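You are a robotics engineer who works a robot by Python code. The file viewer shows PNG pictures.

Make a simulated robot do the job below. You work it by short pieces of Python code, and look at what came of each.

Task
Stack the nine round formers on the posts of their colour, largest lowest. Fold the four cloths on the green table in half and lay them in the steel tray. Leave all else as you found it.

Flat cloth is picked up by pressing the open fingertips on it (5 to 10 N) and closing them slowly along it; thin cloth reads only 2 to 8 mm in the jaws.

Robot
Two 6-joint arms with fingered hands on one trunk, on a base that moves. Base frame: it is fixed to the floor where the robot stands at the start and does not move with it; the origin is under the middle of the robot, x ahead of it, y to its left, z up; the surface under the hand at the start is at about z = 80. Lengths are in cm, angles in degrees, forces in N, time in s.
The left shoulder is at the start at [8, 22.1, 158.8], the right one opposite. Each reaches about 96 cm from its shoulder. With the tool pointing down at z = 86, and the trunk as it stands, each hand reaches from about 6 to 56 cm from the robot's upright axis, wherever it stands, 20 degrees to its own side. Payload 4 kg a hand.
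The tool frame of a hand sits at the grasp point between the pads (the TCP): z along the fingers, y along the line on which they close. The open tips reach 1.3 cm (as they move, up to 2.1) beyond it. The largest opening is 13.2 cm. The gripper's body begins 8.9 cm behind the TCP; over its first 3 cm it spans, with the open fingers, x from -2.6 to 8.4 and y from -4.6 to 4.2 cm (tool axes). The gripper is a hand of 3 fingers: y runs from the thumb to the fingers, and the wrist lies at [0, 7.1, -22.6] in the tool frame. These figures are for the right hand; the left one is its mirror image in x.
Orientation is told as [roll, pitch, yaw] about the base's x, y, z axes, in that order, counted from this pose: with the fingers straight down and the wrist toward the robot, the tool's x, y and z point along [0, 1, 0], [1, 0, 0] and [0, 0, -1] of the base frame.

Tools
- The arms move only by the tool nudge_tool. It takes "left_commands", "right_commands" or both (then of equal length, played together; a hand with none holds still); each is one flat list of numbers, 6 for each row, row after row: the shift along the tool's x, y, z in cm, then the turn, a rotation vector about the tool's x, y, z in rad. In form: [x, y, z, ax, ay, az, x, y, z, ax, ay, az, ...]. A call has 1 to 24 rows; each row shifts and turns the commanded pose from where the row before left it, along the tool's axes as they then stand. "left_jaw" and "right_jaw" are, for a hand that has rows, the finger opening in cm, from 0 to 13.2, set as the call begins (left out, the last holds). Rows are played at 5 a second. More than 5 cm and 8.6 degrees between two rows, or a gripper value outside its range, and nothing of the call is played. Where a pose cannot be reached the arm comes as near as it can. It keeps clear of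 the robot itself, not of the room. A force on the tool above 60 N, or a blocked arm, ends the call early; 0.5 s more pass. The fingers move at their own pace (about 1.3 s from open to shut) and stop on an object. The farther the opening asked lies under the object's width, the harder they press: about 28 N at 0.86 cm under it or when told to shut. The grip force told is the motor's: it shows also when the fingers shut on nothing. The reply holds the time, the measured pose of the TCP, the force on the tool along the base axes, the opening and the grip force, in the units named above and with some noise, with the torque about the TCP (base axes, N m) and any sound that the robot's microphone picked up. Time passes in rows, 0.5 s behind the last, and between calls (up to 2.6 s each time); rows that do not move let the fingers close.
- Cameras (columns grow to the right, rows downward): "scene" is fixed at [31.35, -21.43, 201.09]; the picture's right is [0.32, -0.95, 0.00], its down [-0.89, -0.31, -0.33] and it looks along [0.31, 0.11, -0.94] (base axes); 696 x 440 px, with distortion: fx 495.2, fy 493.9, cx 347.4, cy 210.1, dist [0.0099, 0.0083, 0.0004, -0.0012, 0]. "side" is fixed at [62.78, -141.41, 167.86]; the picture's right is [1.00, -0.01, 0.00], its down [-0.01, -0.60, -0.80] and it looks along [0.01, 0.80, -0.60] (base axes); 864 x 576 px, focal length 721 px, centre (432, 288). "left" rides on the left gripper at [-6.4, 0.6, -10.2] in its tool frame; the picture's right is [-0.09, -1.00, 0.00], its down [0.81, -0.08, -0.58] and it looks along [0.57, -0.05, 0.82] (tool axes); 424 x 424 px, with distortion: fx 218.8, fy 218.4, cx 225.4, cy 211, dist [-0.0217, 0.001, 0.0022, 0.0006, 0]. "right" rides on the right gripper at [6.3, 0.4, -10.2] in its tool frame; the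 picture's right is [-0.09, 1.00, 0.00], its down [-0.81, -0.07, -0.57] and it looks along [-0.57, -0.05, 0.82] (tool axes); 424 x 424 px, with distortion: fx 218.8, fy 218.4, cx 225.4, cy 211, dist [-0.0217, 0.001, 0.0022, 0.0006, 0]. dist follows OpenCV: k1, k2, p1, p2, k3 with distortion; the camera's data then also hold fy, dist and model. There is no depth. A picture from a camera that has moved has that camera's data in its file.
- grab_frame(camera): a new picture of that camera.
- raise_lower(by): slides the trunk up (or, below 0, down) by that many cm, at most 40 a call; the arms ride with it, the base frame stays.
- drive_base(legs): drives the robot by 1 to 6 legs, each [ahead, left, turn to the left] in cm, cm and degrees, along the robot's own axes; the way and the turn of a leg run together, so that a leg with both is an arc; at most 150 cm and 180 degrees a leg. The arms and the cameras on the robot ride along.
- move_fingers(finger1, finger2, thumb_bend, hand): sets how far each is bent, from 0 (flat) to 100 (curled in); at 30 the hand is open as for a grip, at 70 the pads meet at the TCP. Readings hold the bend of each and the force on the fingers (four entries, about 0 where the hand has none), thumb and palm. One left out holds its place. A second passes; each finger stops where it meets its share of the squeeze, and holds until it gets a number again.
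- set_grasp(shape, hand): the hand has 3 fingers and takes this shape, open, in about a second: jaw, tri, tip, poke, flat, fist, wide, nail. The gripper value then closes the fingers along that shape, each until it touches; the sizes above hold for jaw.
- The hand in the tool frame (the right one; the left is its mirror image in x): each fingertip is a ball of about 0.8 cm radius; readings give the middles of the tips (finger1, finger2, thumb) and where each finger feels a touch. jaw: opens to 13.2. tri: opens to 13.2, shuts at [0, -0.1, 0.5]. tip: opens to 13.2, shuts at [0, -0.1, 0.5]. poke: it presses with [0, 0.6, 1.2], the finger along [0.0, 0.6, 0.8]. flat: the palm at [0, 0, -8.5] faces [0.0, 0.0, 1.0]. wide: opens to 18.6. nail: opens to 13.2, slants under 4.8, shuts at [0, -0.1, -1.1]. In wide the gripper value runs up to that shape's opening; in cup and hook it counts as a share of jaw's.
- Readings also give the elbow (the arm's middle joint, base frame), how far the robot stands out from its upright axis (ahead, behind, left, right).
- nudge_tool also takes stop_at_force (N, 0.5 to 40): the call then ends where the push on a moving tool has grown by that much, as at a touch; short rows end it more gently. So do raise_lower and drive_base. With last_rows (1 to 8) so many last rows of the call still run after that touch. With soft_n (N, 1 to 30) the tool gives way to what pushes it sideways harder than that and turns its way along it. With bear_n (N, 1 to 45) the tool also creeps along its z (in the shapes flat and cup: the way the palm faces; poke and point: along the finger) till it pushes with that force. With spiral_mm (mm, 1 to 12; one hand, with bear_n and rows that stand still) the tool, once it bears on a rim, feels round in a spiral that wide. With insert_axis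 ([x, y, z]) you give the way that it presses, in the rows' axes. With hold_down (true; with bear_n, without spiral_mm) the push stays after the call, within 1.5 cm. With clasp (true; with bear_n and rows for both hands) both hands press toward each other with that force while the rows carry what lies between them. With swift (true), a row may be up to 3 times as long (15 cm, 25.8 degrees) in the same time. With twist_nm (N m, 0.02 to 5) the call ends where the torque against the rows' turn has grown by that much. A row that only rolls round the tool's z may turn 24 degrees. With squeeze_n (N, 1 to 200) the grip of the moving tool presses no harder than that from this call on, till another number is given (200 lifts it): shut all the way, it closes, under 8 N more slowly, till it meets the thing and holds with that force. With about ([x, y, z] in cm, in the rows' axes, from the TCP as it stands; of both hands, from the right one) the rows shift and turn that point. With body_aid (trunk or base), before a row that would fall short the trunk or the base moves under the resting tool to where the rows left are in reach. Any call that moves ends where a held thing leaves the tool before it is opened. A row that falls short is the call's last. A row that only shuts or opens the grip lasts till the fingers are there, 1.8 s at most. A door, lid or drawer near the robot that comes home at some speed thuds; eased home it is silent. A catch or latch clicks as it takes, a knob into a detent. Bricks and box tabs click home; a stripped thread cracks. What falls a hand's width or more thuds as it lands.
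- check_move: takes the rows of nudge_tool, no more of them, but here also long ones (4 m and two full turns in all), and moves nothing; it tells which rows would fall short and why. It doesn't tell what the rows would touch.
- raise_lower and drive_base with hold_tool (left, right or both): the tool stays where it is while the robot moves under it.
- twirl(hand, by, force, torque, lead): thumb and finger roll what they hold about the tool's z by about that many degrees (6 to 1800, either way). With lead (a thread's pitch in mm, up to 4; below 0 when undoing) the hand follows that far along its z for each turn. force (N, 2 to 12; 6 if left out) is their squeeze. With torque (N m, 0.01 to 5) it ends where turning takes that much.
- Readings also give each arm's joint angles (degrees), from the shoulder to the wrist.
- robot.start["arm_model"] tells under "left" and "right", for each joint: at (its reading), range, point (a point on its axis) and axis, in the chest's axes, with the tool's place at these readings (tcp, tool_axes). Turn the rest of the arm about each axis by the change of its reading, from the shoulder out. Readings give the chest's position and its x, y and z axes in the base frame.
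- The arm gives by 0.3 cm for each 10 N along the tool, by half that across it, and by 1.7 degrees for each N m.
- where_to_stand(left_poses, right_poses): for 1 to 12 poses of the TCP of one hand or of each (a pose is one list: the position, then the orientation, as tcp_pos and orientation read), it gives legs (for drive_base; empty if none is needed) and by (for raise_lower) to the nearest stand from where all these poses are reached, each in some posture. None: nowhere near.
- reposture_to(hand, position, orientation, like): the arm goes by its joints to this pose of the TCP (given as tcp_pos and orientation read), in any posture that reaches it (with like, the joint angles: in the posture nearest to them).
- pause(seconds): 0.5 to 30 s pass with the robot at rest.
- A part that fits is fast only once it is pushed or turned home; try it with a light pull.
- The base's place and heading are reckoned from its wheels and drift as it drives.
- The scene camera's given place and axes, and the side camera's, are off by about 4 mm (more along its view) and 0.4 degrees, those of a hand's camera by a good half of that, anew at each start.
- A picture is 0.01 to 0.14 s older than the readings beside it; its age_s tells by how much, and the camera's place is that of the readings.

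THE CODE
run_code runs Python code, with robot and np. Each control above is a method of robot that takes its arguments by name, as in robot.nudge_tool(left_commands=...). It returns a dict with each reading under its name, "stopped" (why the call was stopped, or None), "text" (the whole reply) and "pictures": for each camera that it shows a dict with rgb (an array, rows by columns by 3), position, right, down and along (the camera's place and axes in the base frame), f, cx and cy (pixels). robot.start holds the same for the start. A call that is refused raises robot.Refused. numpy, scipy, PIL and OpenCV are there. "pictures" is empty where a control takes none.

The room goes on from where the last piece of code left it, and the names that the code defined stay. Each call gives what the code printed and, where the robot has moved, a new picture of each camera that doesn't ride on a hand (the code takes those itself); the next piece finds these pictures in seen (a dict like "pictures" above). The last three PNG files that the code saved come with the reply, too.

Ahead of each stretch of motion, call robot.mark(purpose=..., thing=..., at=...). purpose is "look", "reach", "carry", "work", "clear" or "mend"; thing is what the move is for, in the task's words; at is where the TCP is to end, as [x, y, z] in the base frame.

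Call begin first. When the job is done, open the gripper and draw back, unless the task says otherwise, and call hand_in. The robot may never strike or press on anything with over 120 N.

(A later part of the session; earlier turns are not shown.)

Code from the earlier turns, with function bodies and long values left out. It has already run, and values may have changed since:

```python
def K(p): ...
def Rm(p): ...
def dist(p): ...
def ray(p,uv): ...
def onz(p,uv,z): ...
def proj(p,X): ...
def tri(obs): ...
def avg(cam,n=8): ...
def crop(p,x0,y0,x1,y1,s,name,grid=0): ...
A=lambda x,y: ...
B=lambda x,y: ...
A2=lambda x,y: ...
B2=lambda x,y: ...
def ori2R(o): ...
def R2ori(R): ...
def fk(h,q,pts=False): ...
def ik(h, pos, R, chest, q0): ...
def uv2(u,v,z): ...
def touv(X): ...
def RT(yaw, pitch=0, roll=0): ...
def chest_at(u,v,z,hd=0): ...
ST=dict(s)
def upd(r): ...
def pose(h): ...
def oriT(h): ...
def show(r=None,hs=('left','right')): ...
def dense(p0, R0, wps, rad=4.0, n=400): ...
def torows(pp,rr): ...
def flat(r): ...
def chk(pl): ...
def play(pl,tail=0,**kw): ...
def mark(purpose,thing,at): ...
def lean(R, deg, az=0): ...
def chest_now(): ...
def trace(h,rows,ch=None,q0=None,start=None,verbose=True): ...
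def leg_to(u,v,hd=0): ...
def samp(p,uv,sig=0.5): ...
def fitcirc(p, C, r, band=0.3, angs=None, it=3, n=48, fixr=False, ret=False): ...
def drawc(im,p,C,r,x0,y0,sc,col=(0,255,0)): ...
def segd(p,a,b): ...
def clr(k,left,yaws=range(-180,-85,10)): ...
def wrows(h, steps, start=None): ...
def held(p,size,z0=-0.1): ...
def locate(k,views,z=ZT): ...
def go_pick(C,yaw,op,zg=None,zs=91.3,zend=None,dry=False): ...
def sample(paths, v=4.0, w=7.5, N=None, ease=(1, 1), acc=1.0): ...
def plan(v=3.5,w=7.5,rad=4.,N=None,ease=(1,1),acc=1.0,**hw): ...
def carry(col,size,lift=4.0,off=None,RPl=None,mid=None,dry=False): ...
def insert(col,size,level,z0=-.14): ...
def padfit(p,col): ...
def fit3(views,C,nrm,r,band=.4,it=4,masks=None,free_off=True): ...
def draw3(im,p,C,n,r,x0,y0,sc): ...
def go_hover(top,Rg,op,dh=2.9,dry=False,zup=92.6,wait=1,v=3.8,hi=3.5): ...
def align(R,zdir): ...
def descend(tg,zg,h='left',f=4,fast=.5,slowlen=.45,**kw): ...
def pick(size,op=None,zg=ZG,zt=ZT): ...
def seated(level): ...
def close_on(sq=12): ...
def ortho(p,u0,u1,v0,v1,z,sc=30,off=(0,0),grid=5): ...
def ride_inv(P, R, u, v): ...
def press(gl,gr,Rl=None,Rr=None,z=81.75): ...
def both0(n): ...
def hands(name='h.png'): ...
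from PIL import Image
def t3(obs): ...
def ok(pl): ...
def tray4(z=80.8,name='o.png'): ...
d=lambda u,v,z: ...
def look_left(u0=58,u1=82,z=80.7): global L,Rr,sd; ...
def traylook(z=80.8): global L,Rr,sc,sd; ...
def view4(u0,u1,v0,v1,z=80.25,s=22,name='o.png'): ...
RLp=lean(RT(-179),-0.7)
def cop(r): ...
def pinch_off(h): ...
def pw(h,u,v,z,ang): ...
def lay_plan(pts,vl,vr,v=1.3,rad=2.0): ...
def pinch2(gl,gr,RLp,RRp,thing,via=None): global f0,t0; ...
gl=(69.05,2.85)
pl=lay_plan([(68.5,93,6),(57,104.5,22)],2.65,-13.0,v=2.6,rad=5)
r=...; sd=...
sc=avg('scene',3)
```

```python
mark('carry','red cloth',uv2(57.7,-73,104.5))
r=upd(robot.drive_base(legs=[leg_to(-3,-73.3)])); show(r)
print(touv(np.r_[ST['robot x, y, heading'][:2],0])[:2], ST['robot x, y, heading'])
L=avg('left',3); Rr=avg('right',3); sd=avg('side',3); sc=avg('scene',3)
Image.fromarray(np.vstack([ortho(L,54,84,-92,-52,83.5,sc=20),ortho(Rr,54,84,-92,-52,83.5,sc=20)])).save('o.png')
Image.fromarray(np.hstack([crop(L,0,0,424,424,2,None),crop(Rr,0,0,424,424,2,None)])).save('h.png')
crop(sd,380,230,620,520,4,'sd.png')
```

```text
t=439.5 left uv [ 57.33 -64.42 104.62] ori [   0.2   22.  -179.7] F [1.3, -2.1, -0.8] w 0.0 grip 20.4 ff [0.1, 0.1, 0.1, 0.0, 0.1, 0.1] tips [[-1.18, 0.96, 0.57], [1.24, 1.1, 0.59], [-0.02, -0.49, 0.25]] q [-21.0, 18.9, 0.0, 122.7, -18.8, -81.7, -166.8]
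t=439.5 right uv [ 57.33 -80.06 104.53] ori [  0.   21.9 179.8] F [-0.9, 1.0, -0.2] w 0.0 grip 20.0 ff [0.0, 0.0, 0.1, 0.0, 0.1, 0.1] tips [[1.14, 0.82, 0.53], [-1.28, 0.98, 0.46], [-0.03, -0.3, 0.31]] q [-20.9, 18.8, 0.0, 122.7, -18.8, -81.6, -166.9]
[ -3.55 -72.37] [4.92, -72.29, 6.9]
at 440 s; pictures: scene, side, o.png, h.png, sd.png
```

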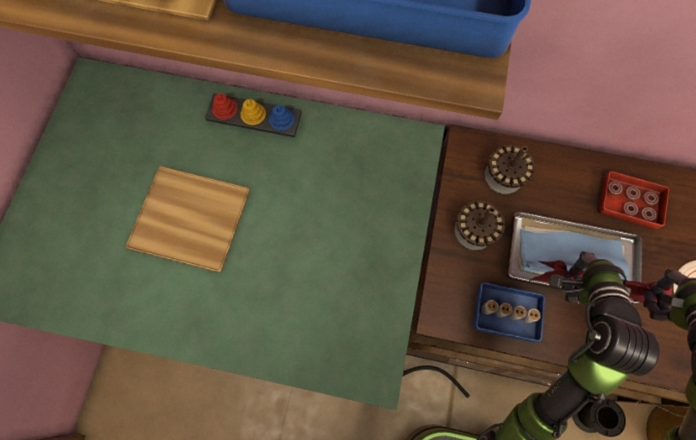

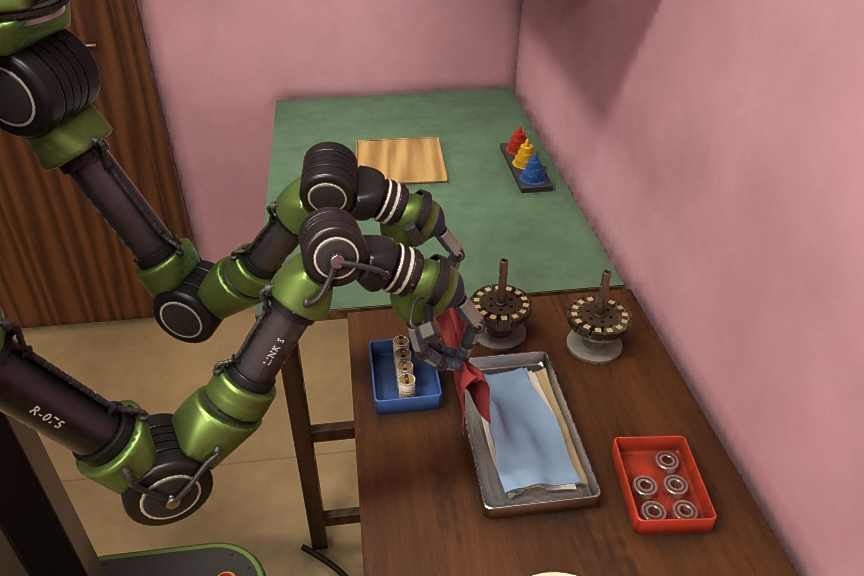

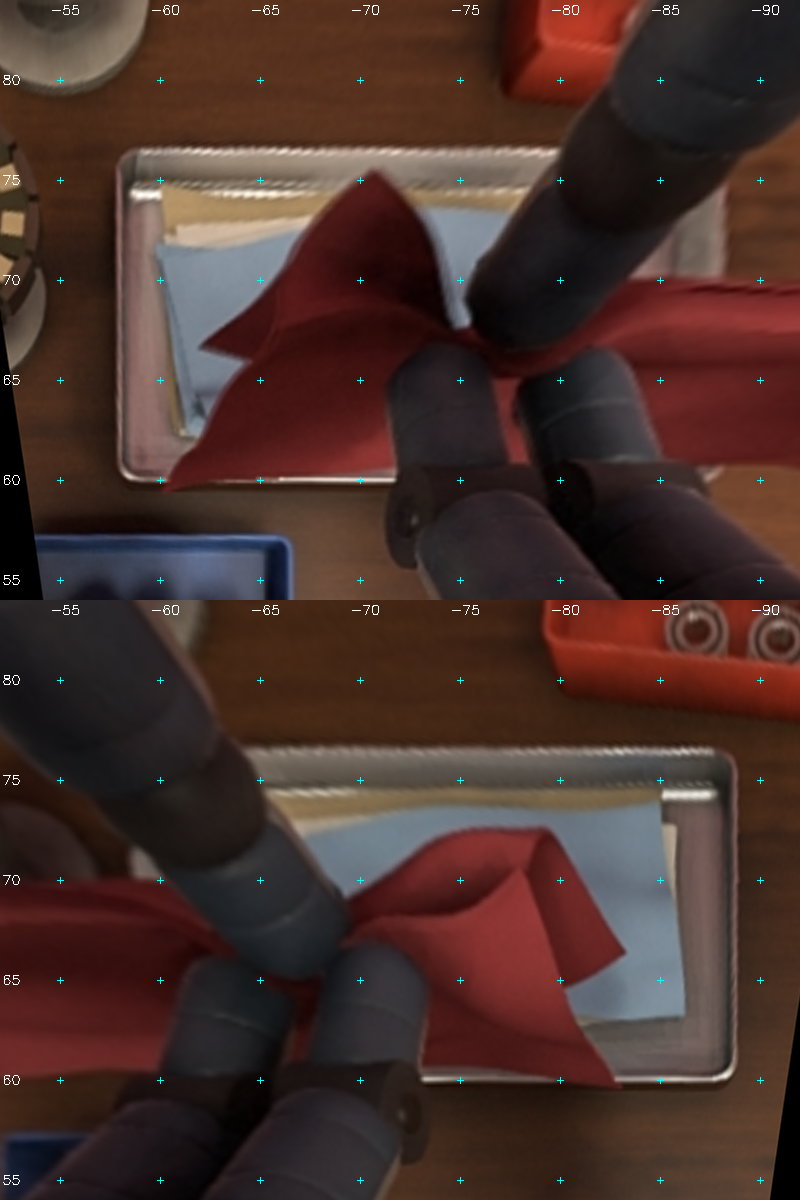

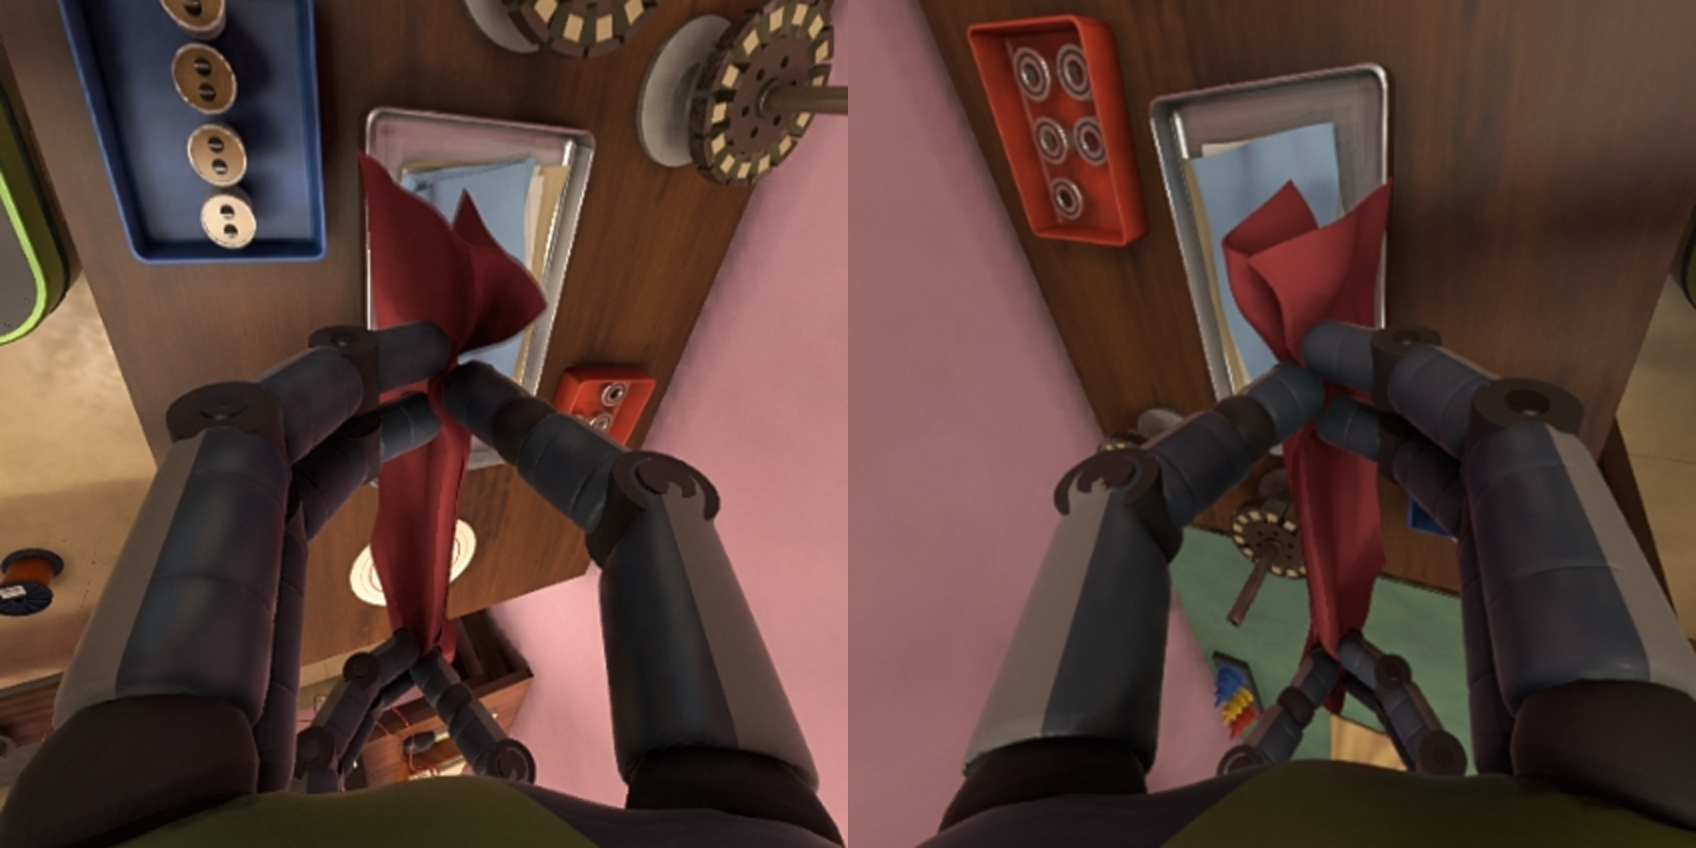

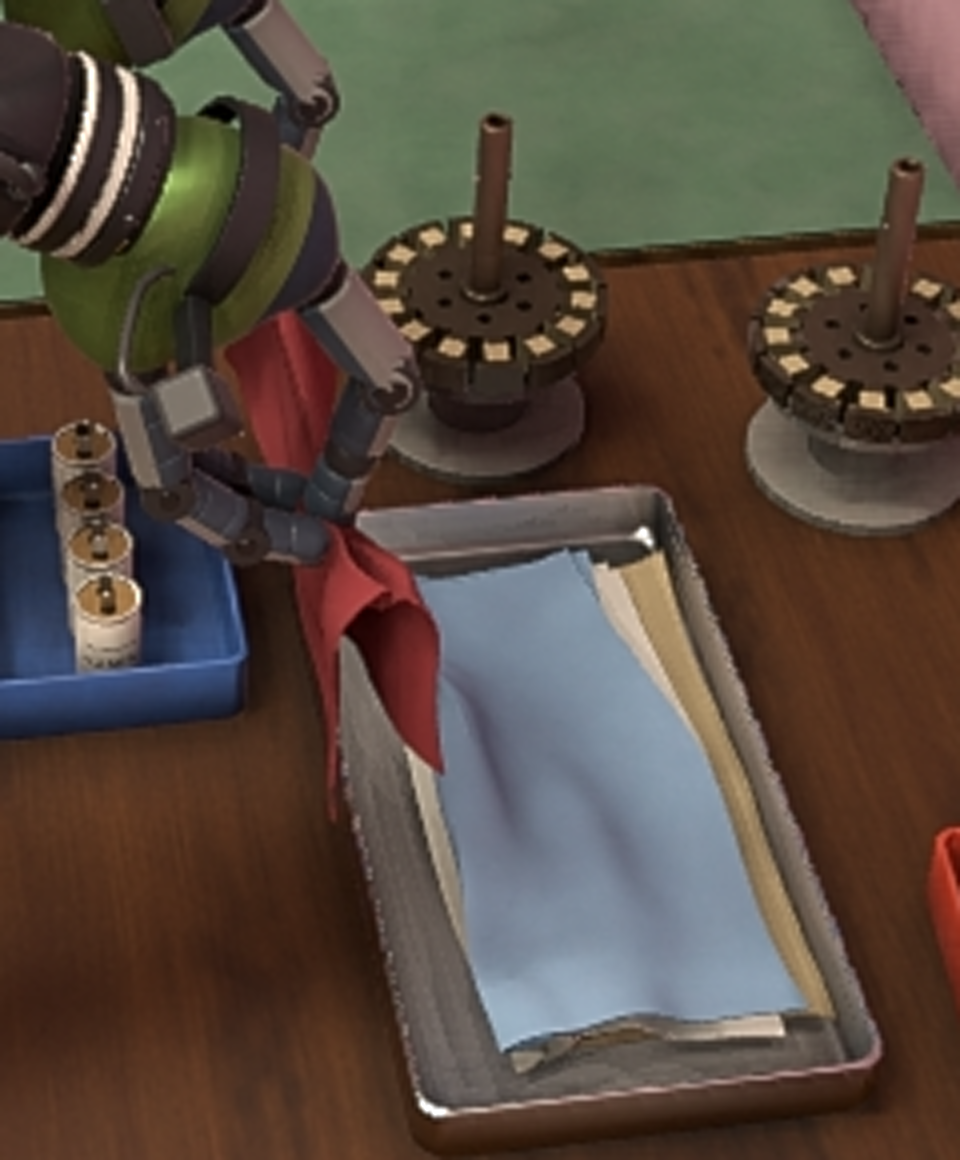

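```python
vL,vR=-65.8,-81.45
pl=lay_plan([(71.6,101,25),(78.2,97,28),(78.2,93.2,28)],vL,vR,v=2.4,rad=3)
print(len(pl['left']))
if ok(pl):
    mark('carry','red cloth',uv2(78.2,-73.6,93.2))
    r=play(pl); show(r)
    hands('h.png')
    sd=avg('side',3); crop(sd,440,300,680,540,4,'sd.png')
```

```text
14
t=443.4 left uv [ 78.28 -65.92  93.69] ori [ -0.2  28.1 179.8] F [1.5, -2.2, -0.6] w 0.0 grip 19.8 ff [0.0, 0.0, 0.0, 0.1, 0.0, 0.0] tips [[-1.18, 0.96, 0.57], [1.24, 1.1, 0.59], [-0.02, -0.49, 0.25]] q [-15.6, 35.0, 0.0, 71.9, -22.1, -41.5, -157.4]
t=443.4 right uv [ 78.27 -81.59  93.68] ori [  0.1  27.9 179.9] F [-0.9, 1.6, -0.4] w 0.0 grip 20.4 ff [0.0, 0.0, 0.0, 0.1, 0.0, 0.0] tips [[1.14, 0.82, 0.53], [-1.28, 0.98, 0.46], [0.01, -0.17, 0.28]] q [-12.9, 33.9, 0.0, 73.8, -18.4, -41.6, -161.2]
at 444 s; pictures: scene, side, h.png, sd.png
```

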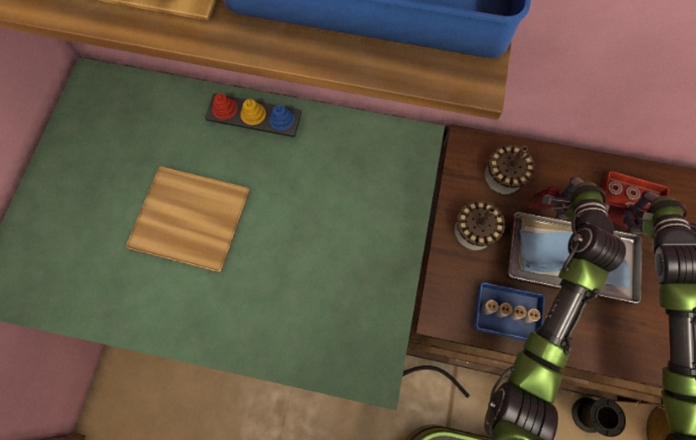

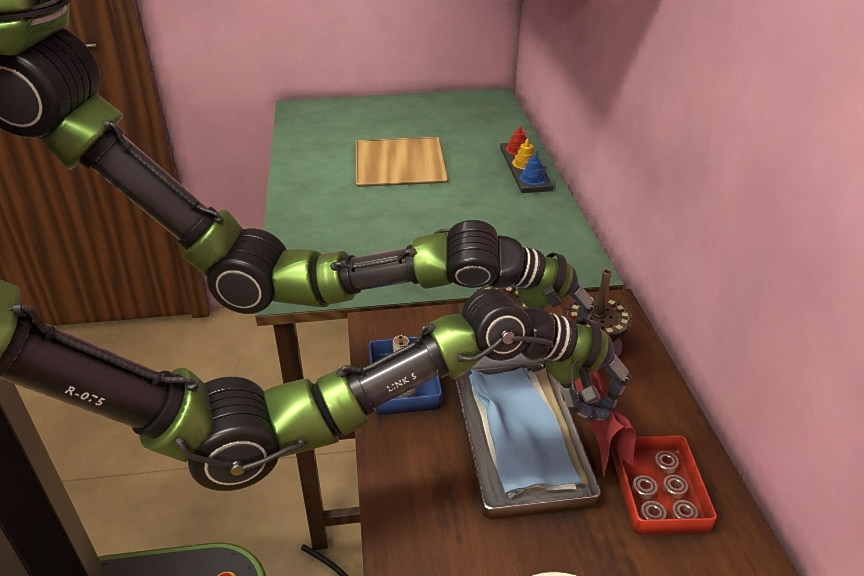

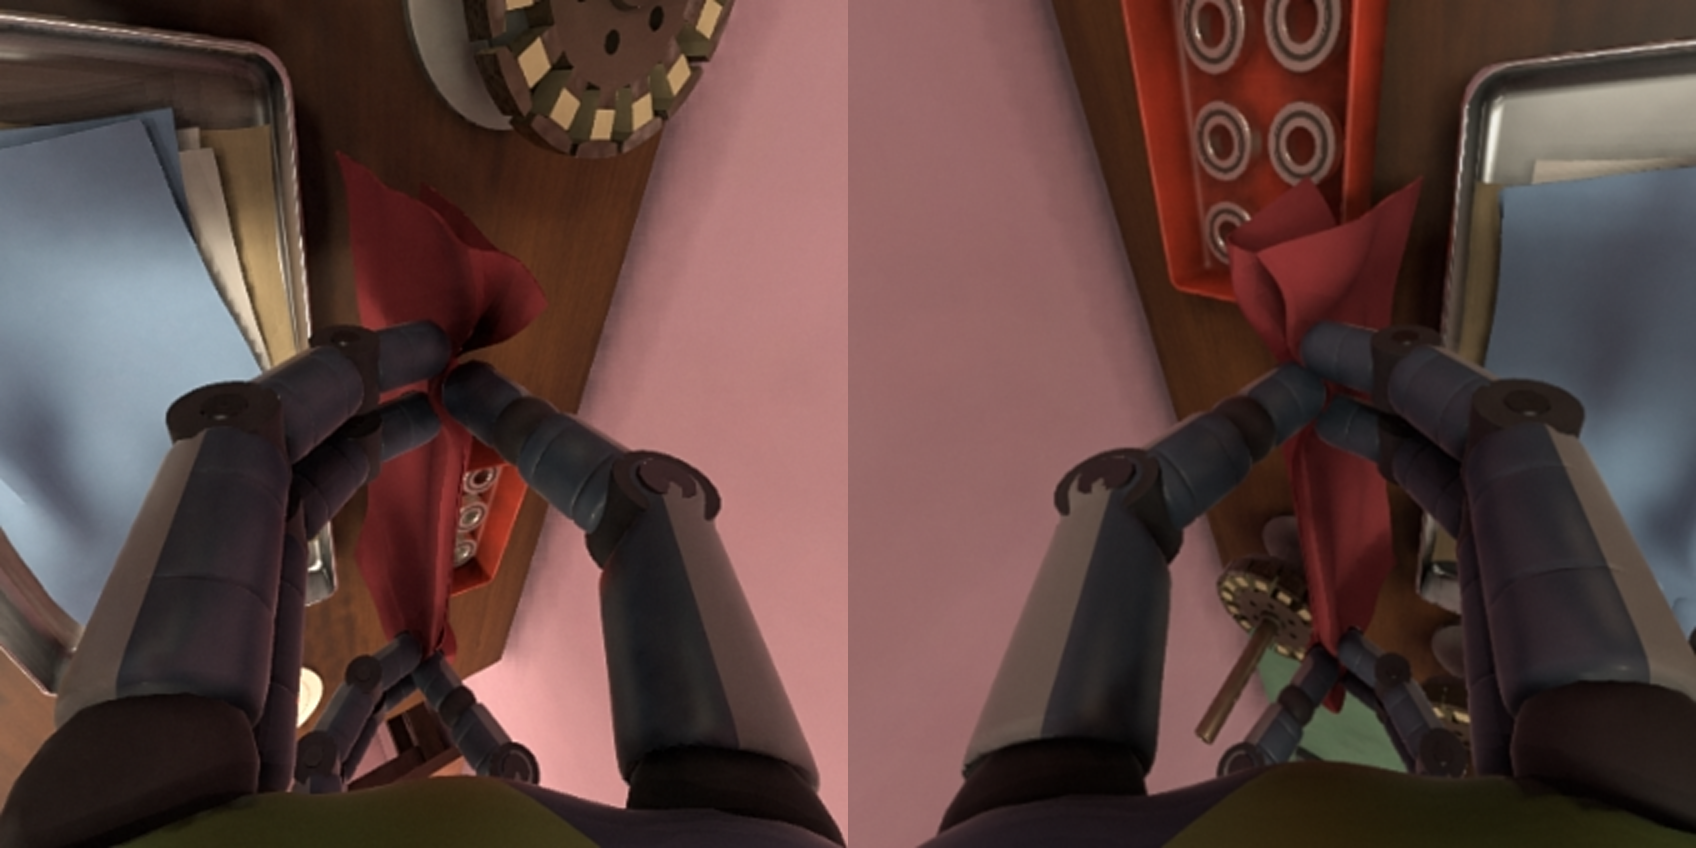

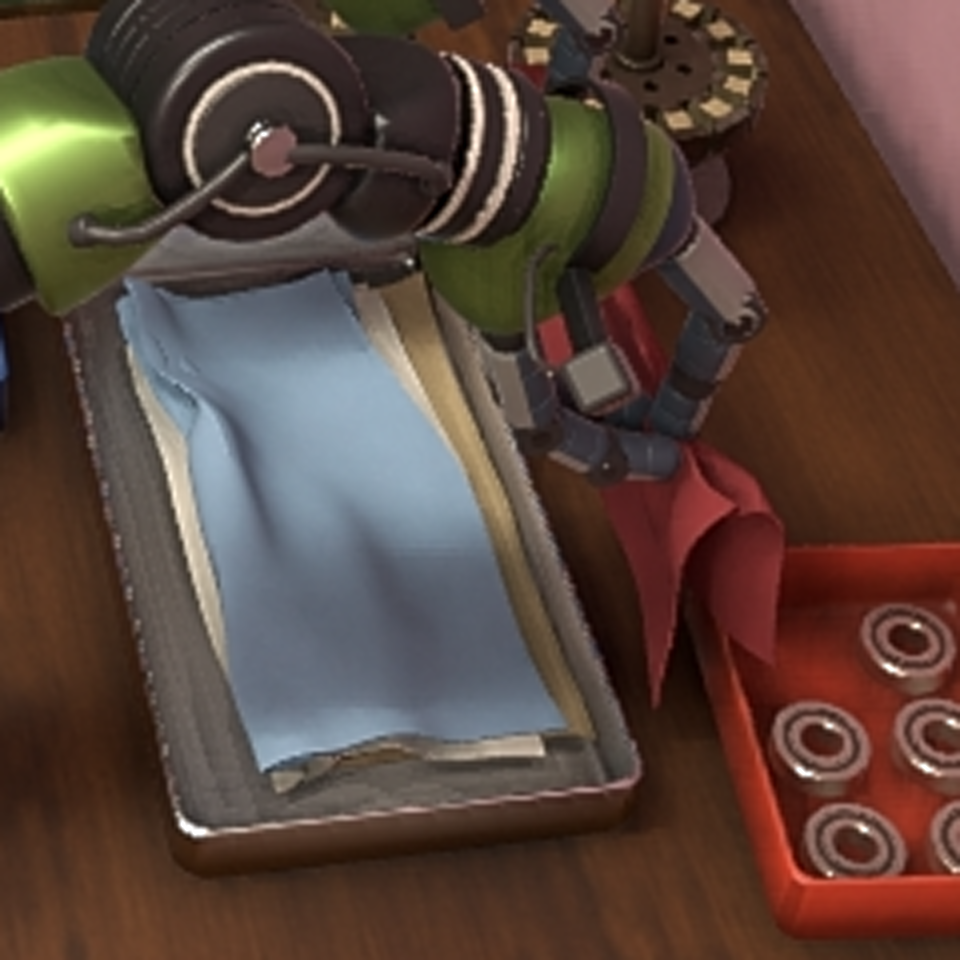

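```python
L=avg('left',3); Rr=avg('right',3)
```

```text
at 444 s; pictures: none, as the robot has not moved
```

```python
print('far',t3([(sd,(633.5,466)),(Rr,(231,90))]))
print('near',t3([(sd,(603.5,476.7)),(Rr,(287,89))]))
print('bulge',t3([(sd,(635,430)),(Rr,(190,122))]))
print('boxcorner',t3([(sd,(614,438)),(sc,(606,170))]))
```

```text
far (array([ 82.2, -85.9,  85.9]), [array([-3.1,  1.6]), array([-6.3,  1.3])])
near (array([ 78.2, -85.8,  84.3]), [array([-2.4,  0.2]), array([-4.5, -0.7])])
bulge (array([ 81.8, -84.9,  92.1]), [array([-2.5,  2.9]), array([-7.7,  4.6])])
boxcorner (array([ 87.1, -77.8,  85.4]), [array([ 28.4, -14.3]), array([-3.5, 19. ])])
at 444 s; pictures: none, as the robot has not moved
```

```python
pl=lay_plan([(77.4,91.9,28),(69.9,90.0,25),(68.0,88.8,24),(64.6,86.0,22)],vL,vR,v=1.2)
print(len(pl['left']))
if ok(pl):
    mark('carry','red cloth',uv2(64.6,-73.6,86.4))
    r=play(pl); show(r)
    traylook(82.5)
    Image.fromarray(np.hstack([crop(L,0,0,424,424,2,None),crop(Rr,0,0,424,424,2,None)])).save('h.png')
```

```text
15
t=447.3 left uv [ 64.66 -65.82  86.53] ori [ -0.1  22.  179.8] F [1.7, -1.6, -0.2] w 0.0 grip 20.0 ff [0.0, 0.0, 0.0, 0.0, 0.0, 0.1] tips [[-1.18, 0.96, 0.57], [1.24, 1.1, 0.59], [-0.02, -0.49, 0.25]] q [-19.2, 15.4, 0.0, 93.1, -22.2, -50.0, -156.2]
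t=447.3 right uv [ 64.82 -81.46  86.45] ori [   0.1   22.4 -179.9] F [-1.0, 0.9, -0.3] w 0.0 grip 19.9 ff [0.0, 0.0, 0.0, 0.0, 0.0, 0.1] tips [[1.14, 0.82, 0.53], [-1.28, 0.98, 0.46], [0.01, -0.17, 0.28]] q [-16.2, 14.2, 0.0, 94.5, -19.2, -48.8, -159.5]
at 447 s; pictures: scene, side, o.png, sd.png, h.png
```

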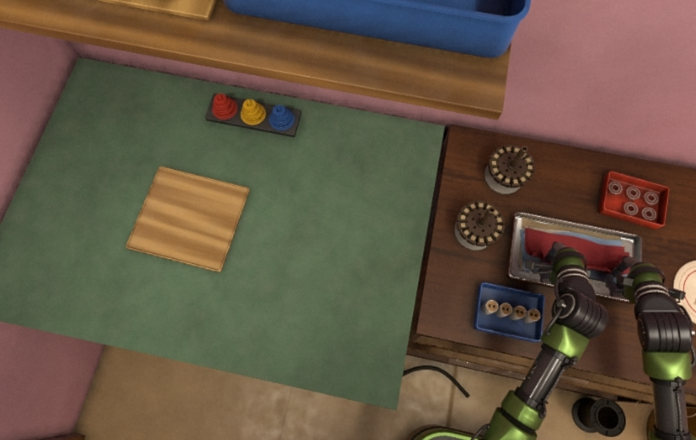

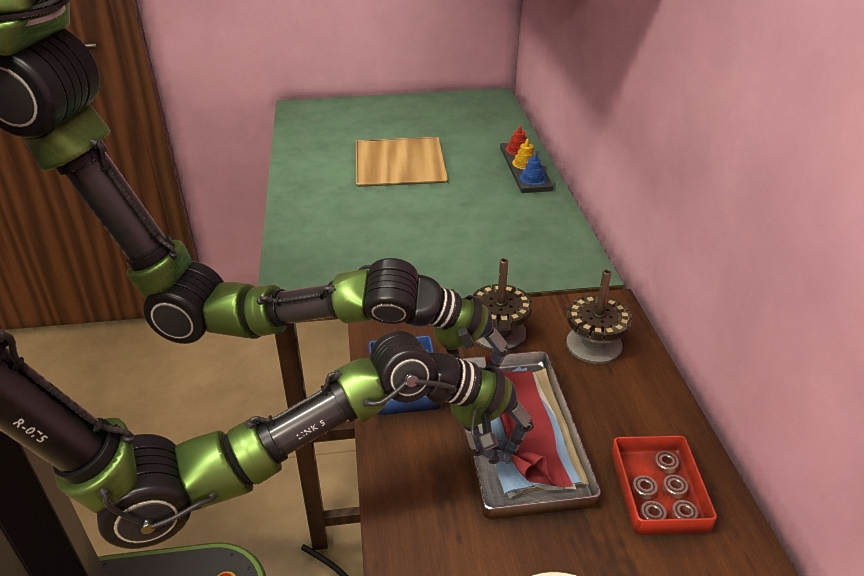

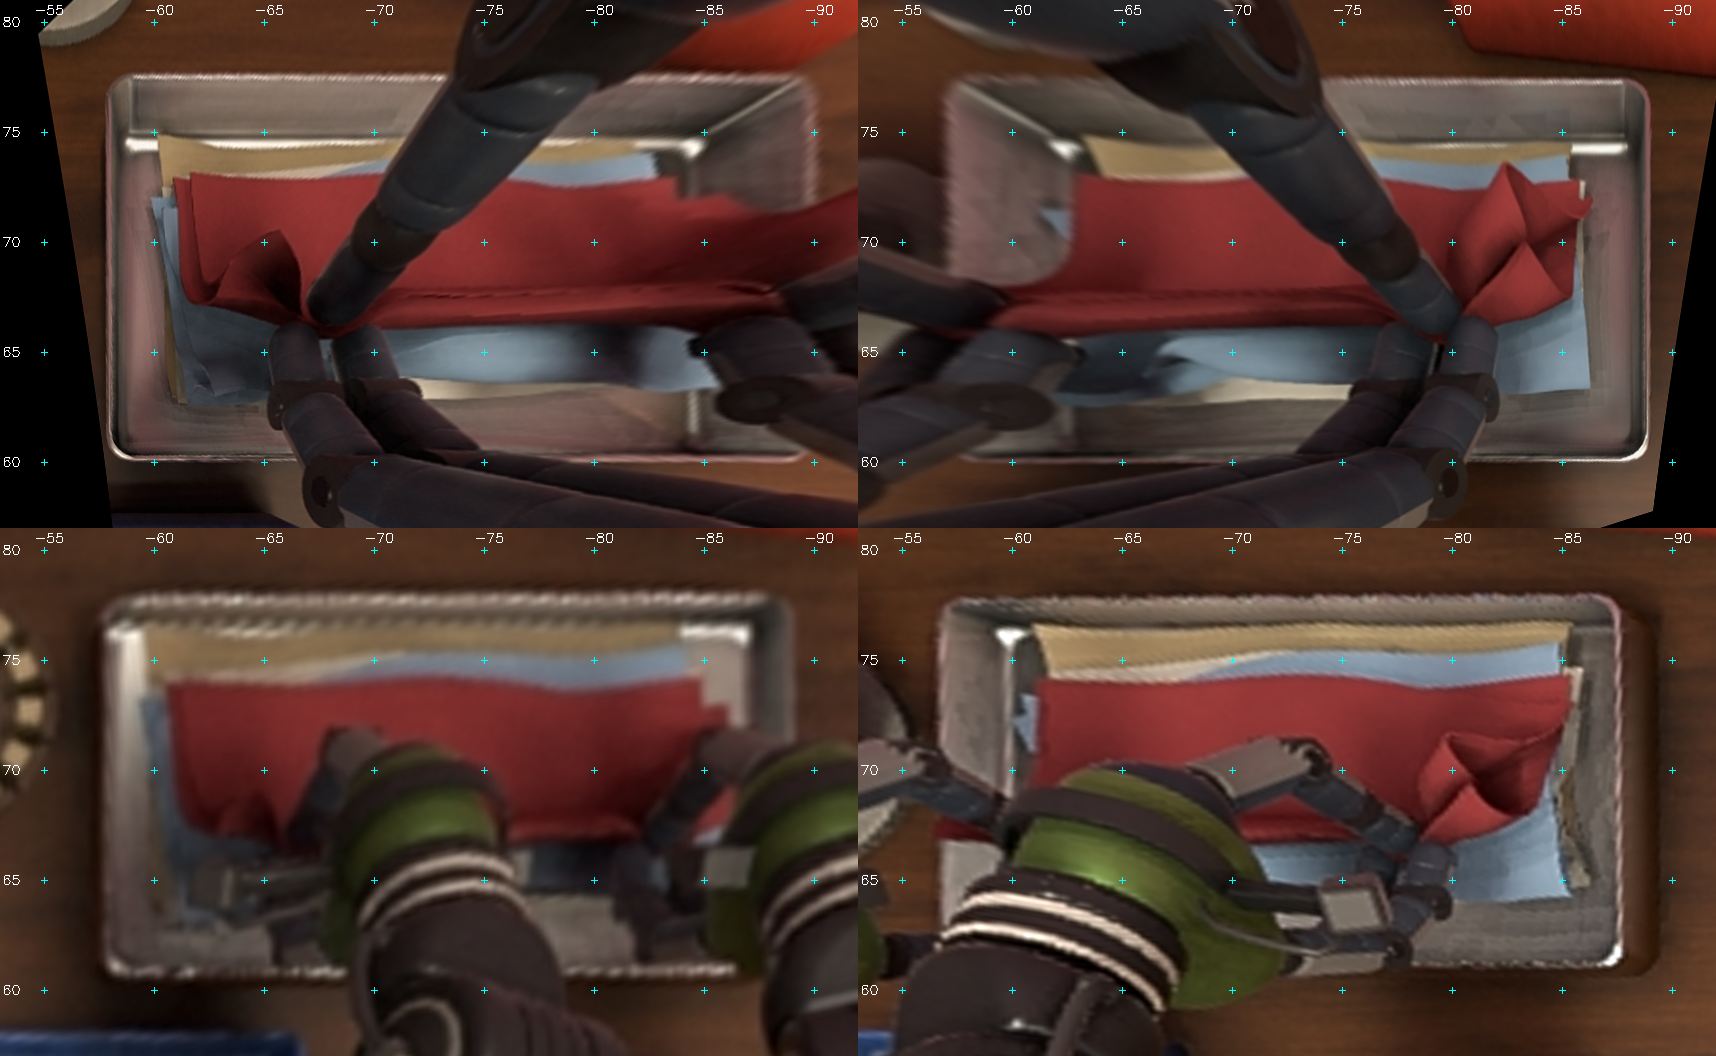

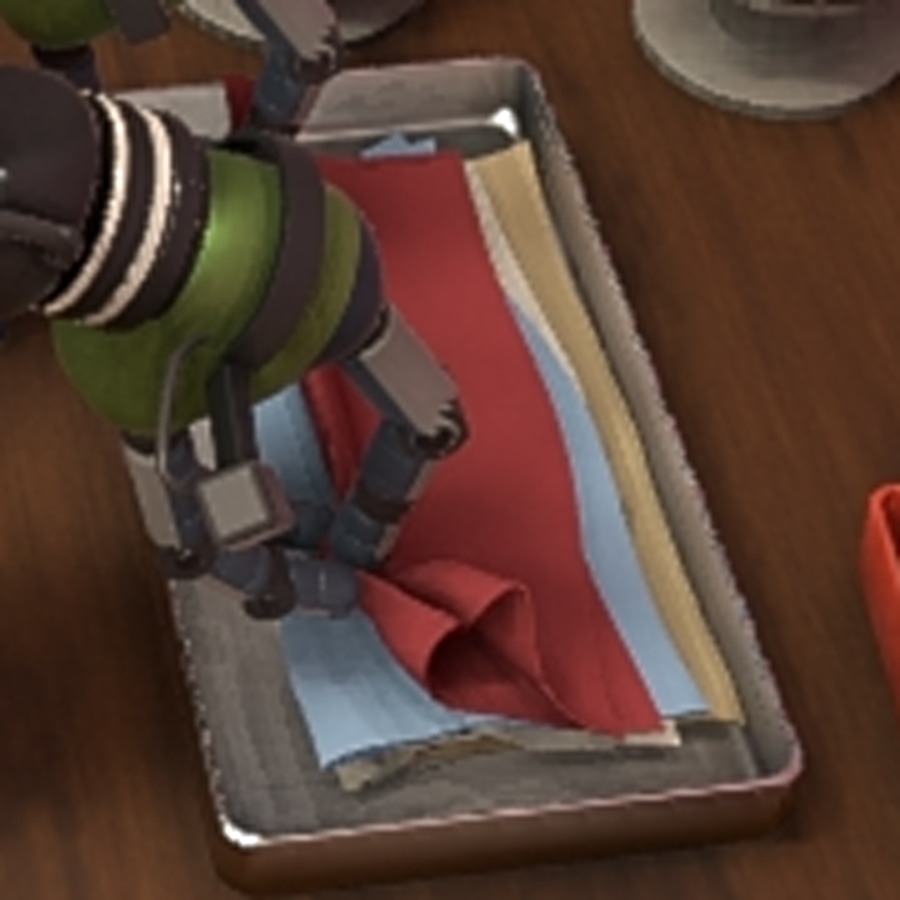

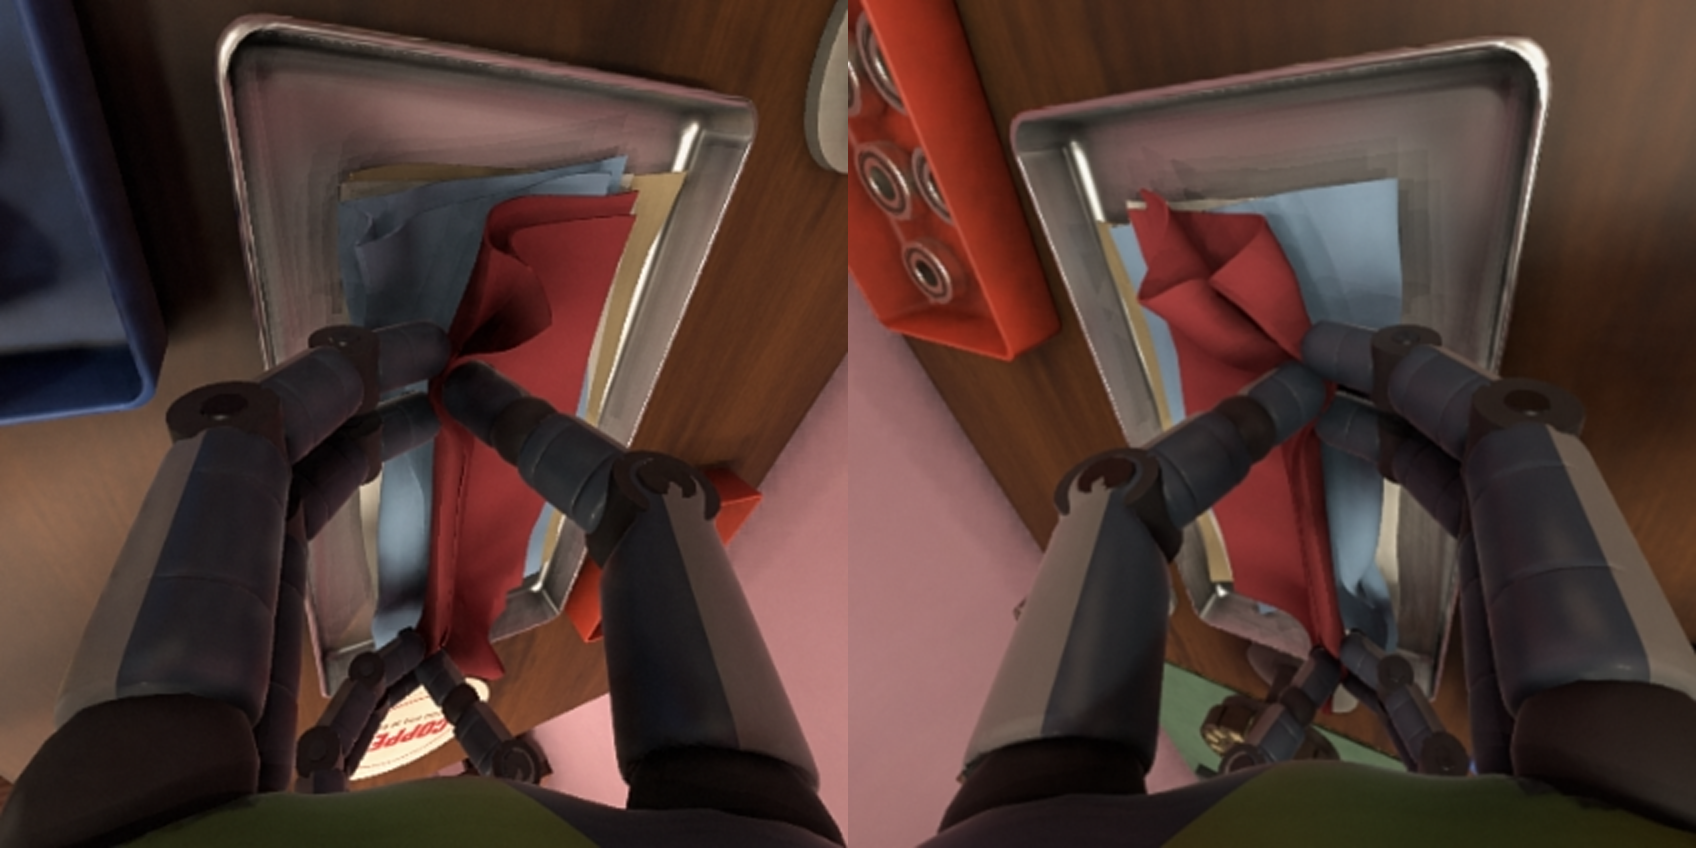

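```python
pl=lay_plan([(63.6,85.2,15)],vL,vR,v=0.7)
print(len(pl['left']))
if ok(pl):
    mark('carry','red cloth',uv2(63.6,-73.6,85.7))
    r=play(pl); show(r)
    pl=lay_plan([(63.0,88.5,12),(60,96,12)],vL,vR,v=2.0)
    pl={h:np.vstack([np.zeros((2,6)),x]) for h,x in pl.items()}
    if ok(pl):
        mark('clear','red cloth',uv2(60,-73.6,96.5))
        r=play(pl,left_jaw=3.2,right_jaw=3.2); show(r)
    traylook(82.5)
    Image.fromarray(np.hstack([crop(L,0,0,424,424,2,None),crop(Rr,0,0,424,424,2,None)])).save('h.png')
```

```text
3
t=449.1 left uv [ 63.74 -65.82  85.68] ori [   0.3   14.9 -179.8] F [0.6, -1.1, -0.7] w 0.0 grip 20.2 ff [0.0, 0.0, 0.0, 0.0, 0.0, 0.0] tips [[-1.18, 0.96, 0.57], [1.24, 1.1, 0.59], [-0.02, -0.49, 0.25]] q [-18.6, 17.8, 0.0, 91.3, -18.1, -56.8, -158.7]
t=449.1 right uv [ 63.89 -81.41  85.63] ori [ -0.2  14.6 180. ] F [-0.7, 1.1, -0.9] w 0.0 grip 20.8 ff [0.0, 0.0, 0.0, 0.0, 0.1, 0.0] tips [[1.14, 0.82, 0.53], [-1.28, 0.98, 0.46], [0.01, -0.17, 0.28]] q [-15.6, 17.0, 0.0, 92.4, -15.1, -56.6, -162.2]
t=452.3 left uv [ 60.12 -65.72  96.44] ori [  -0.1   12.2 -179.9] F [0.5, 0.1, -1.3] w 3.28 grip 0.0 ff [0.0, 0.0, 0.0, 0.0, 0.0, 0.0] tips [[-1.22, 2.36, 0.49], [1.15, 2.48, 0.44], [-0.04, -2.55, 0.38]] q [-19.7, 20.7, 0.0, 107.3, -16.0, -77.9, -164.2]
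t=452.3 right uv [ 60.31 -81.5   96.48] ori [ -0.2  12.  179.9] F [-0.5, -0.3, -0.5] w 3.33 grip 0.0 ff [0.1, 0.1, 0.1, 0.1, 0.1, 0.0] tips [[1.2, 2.4, 0.46], [-1.14, 2.43, 0.43], [0.01, -2.56, 0.4]] q [-16.4, 20.0, 0.0, 108.6, -13.1, -77.9, -166.8]
at 452 s; pictures: scene, side, o.png, sd.png, h.png
```

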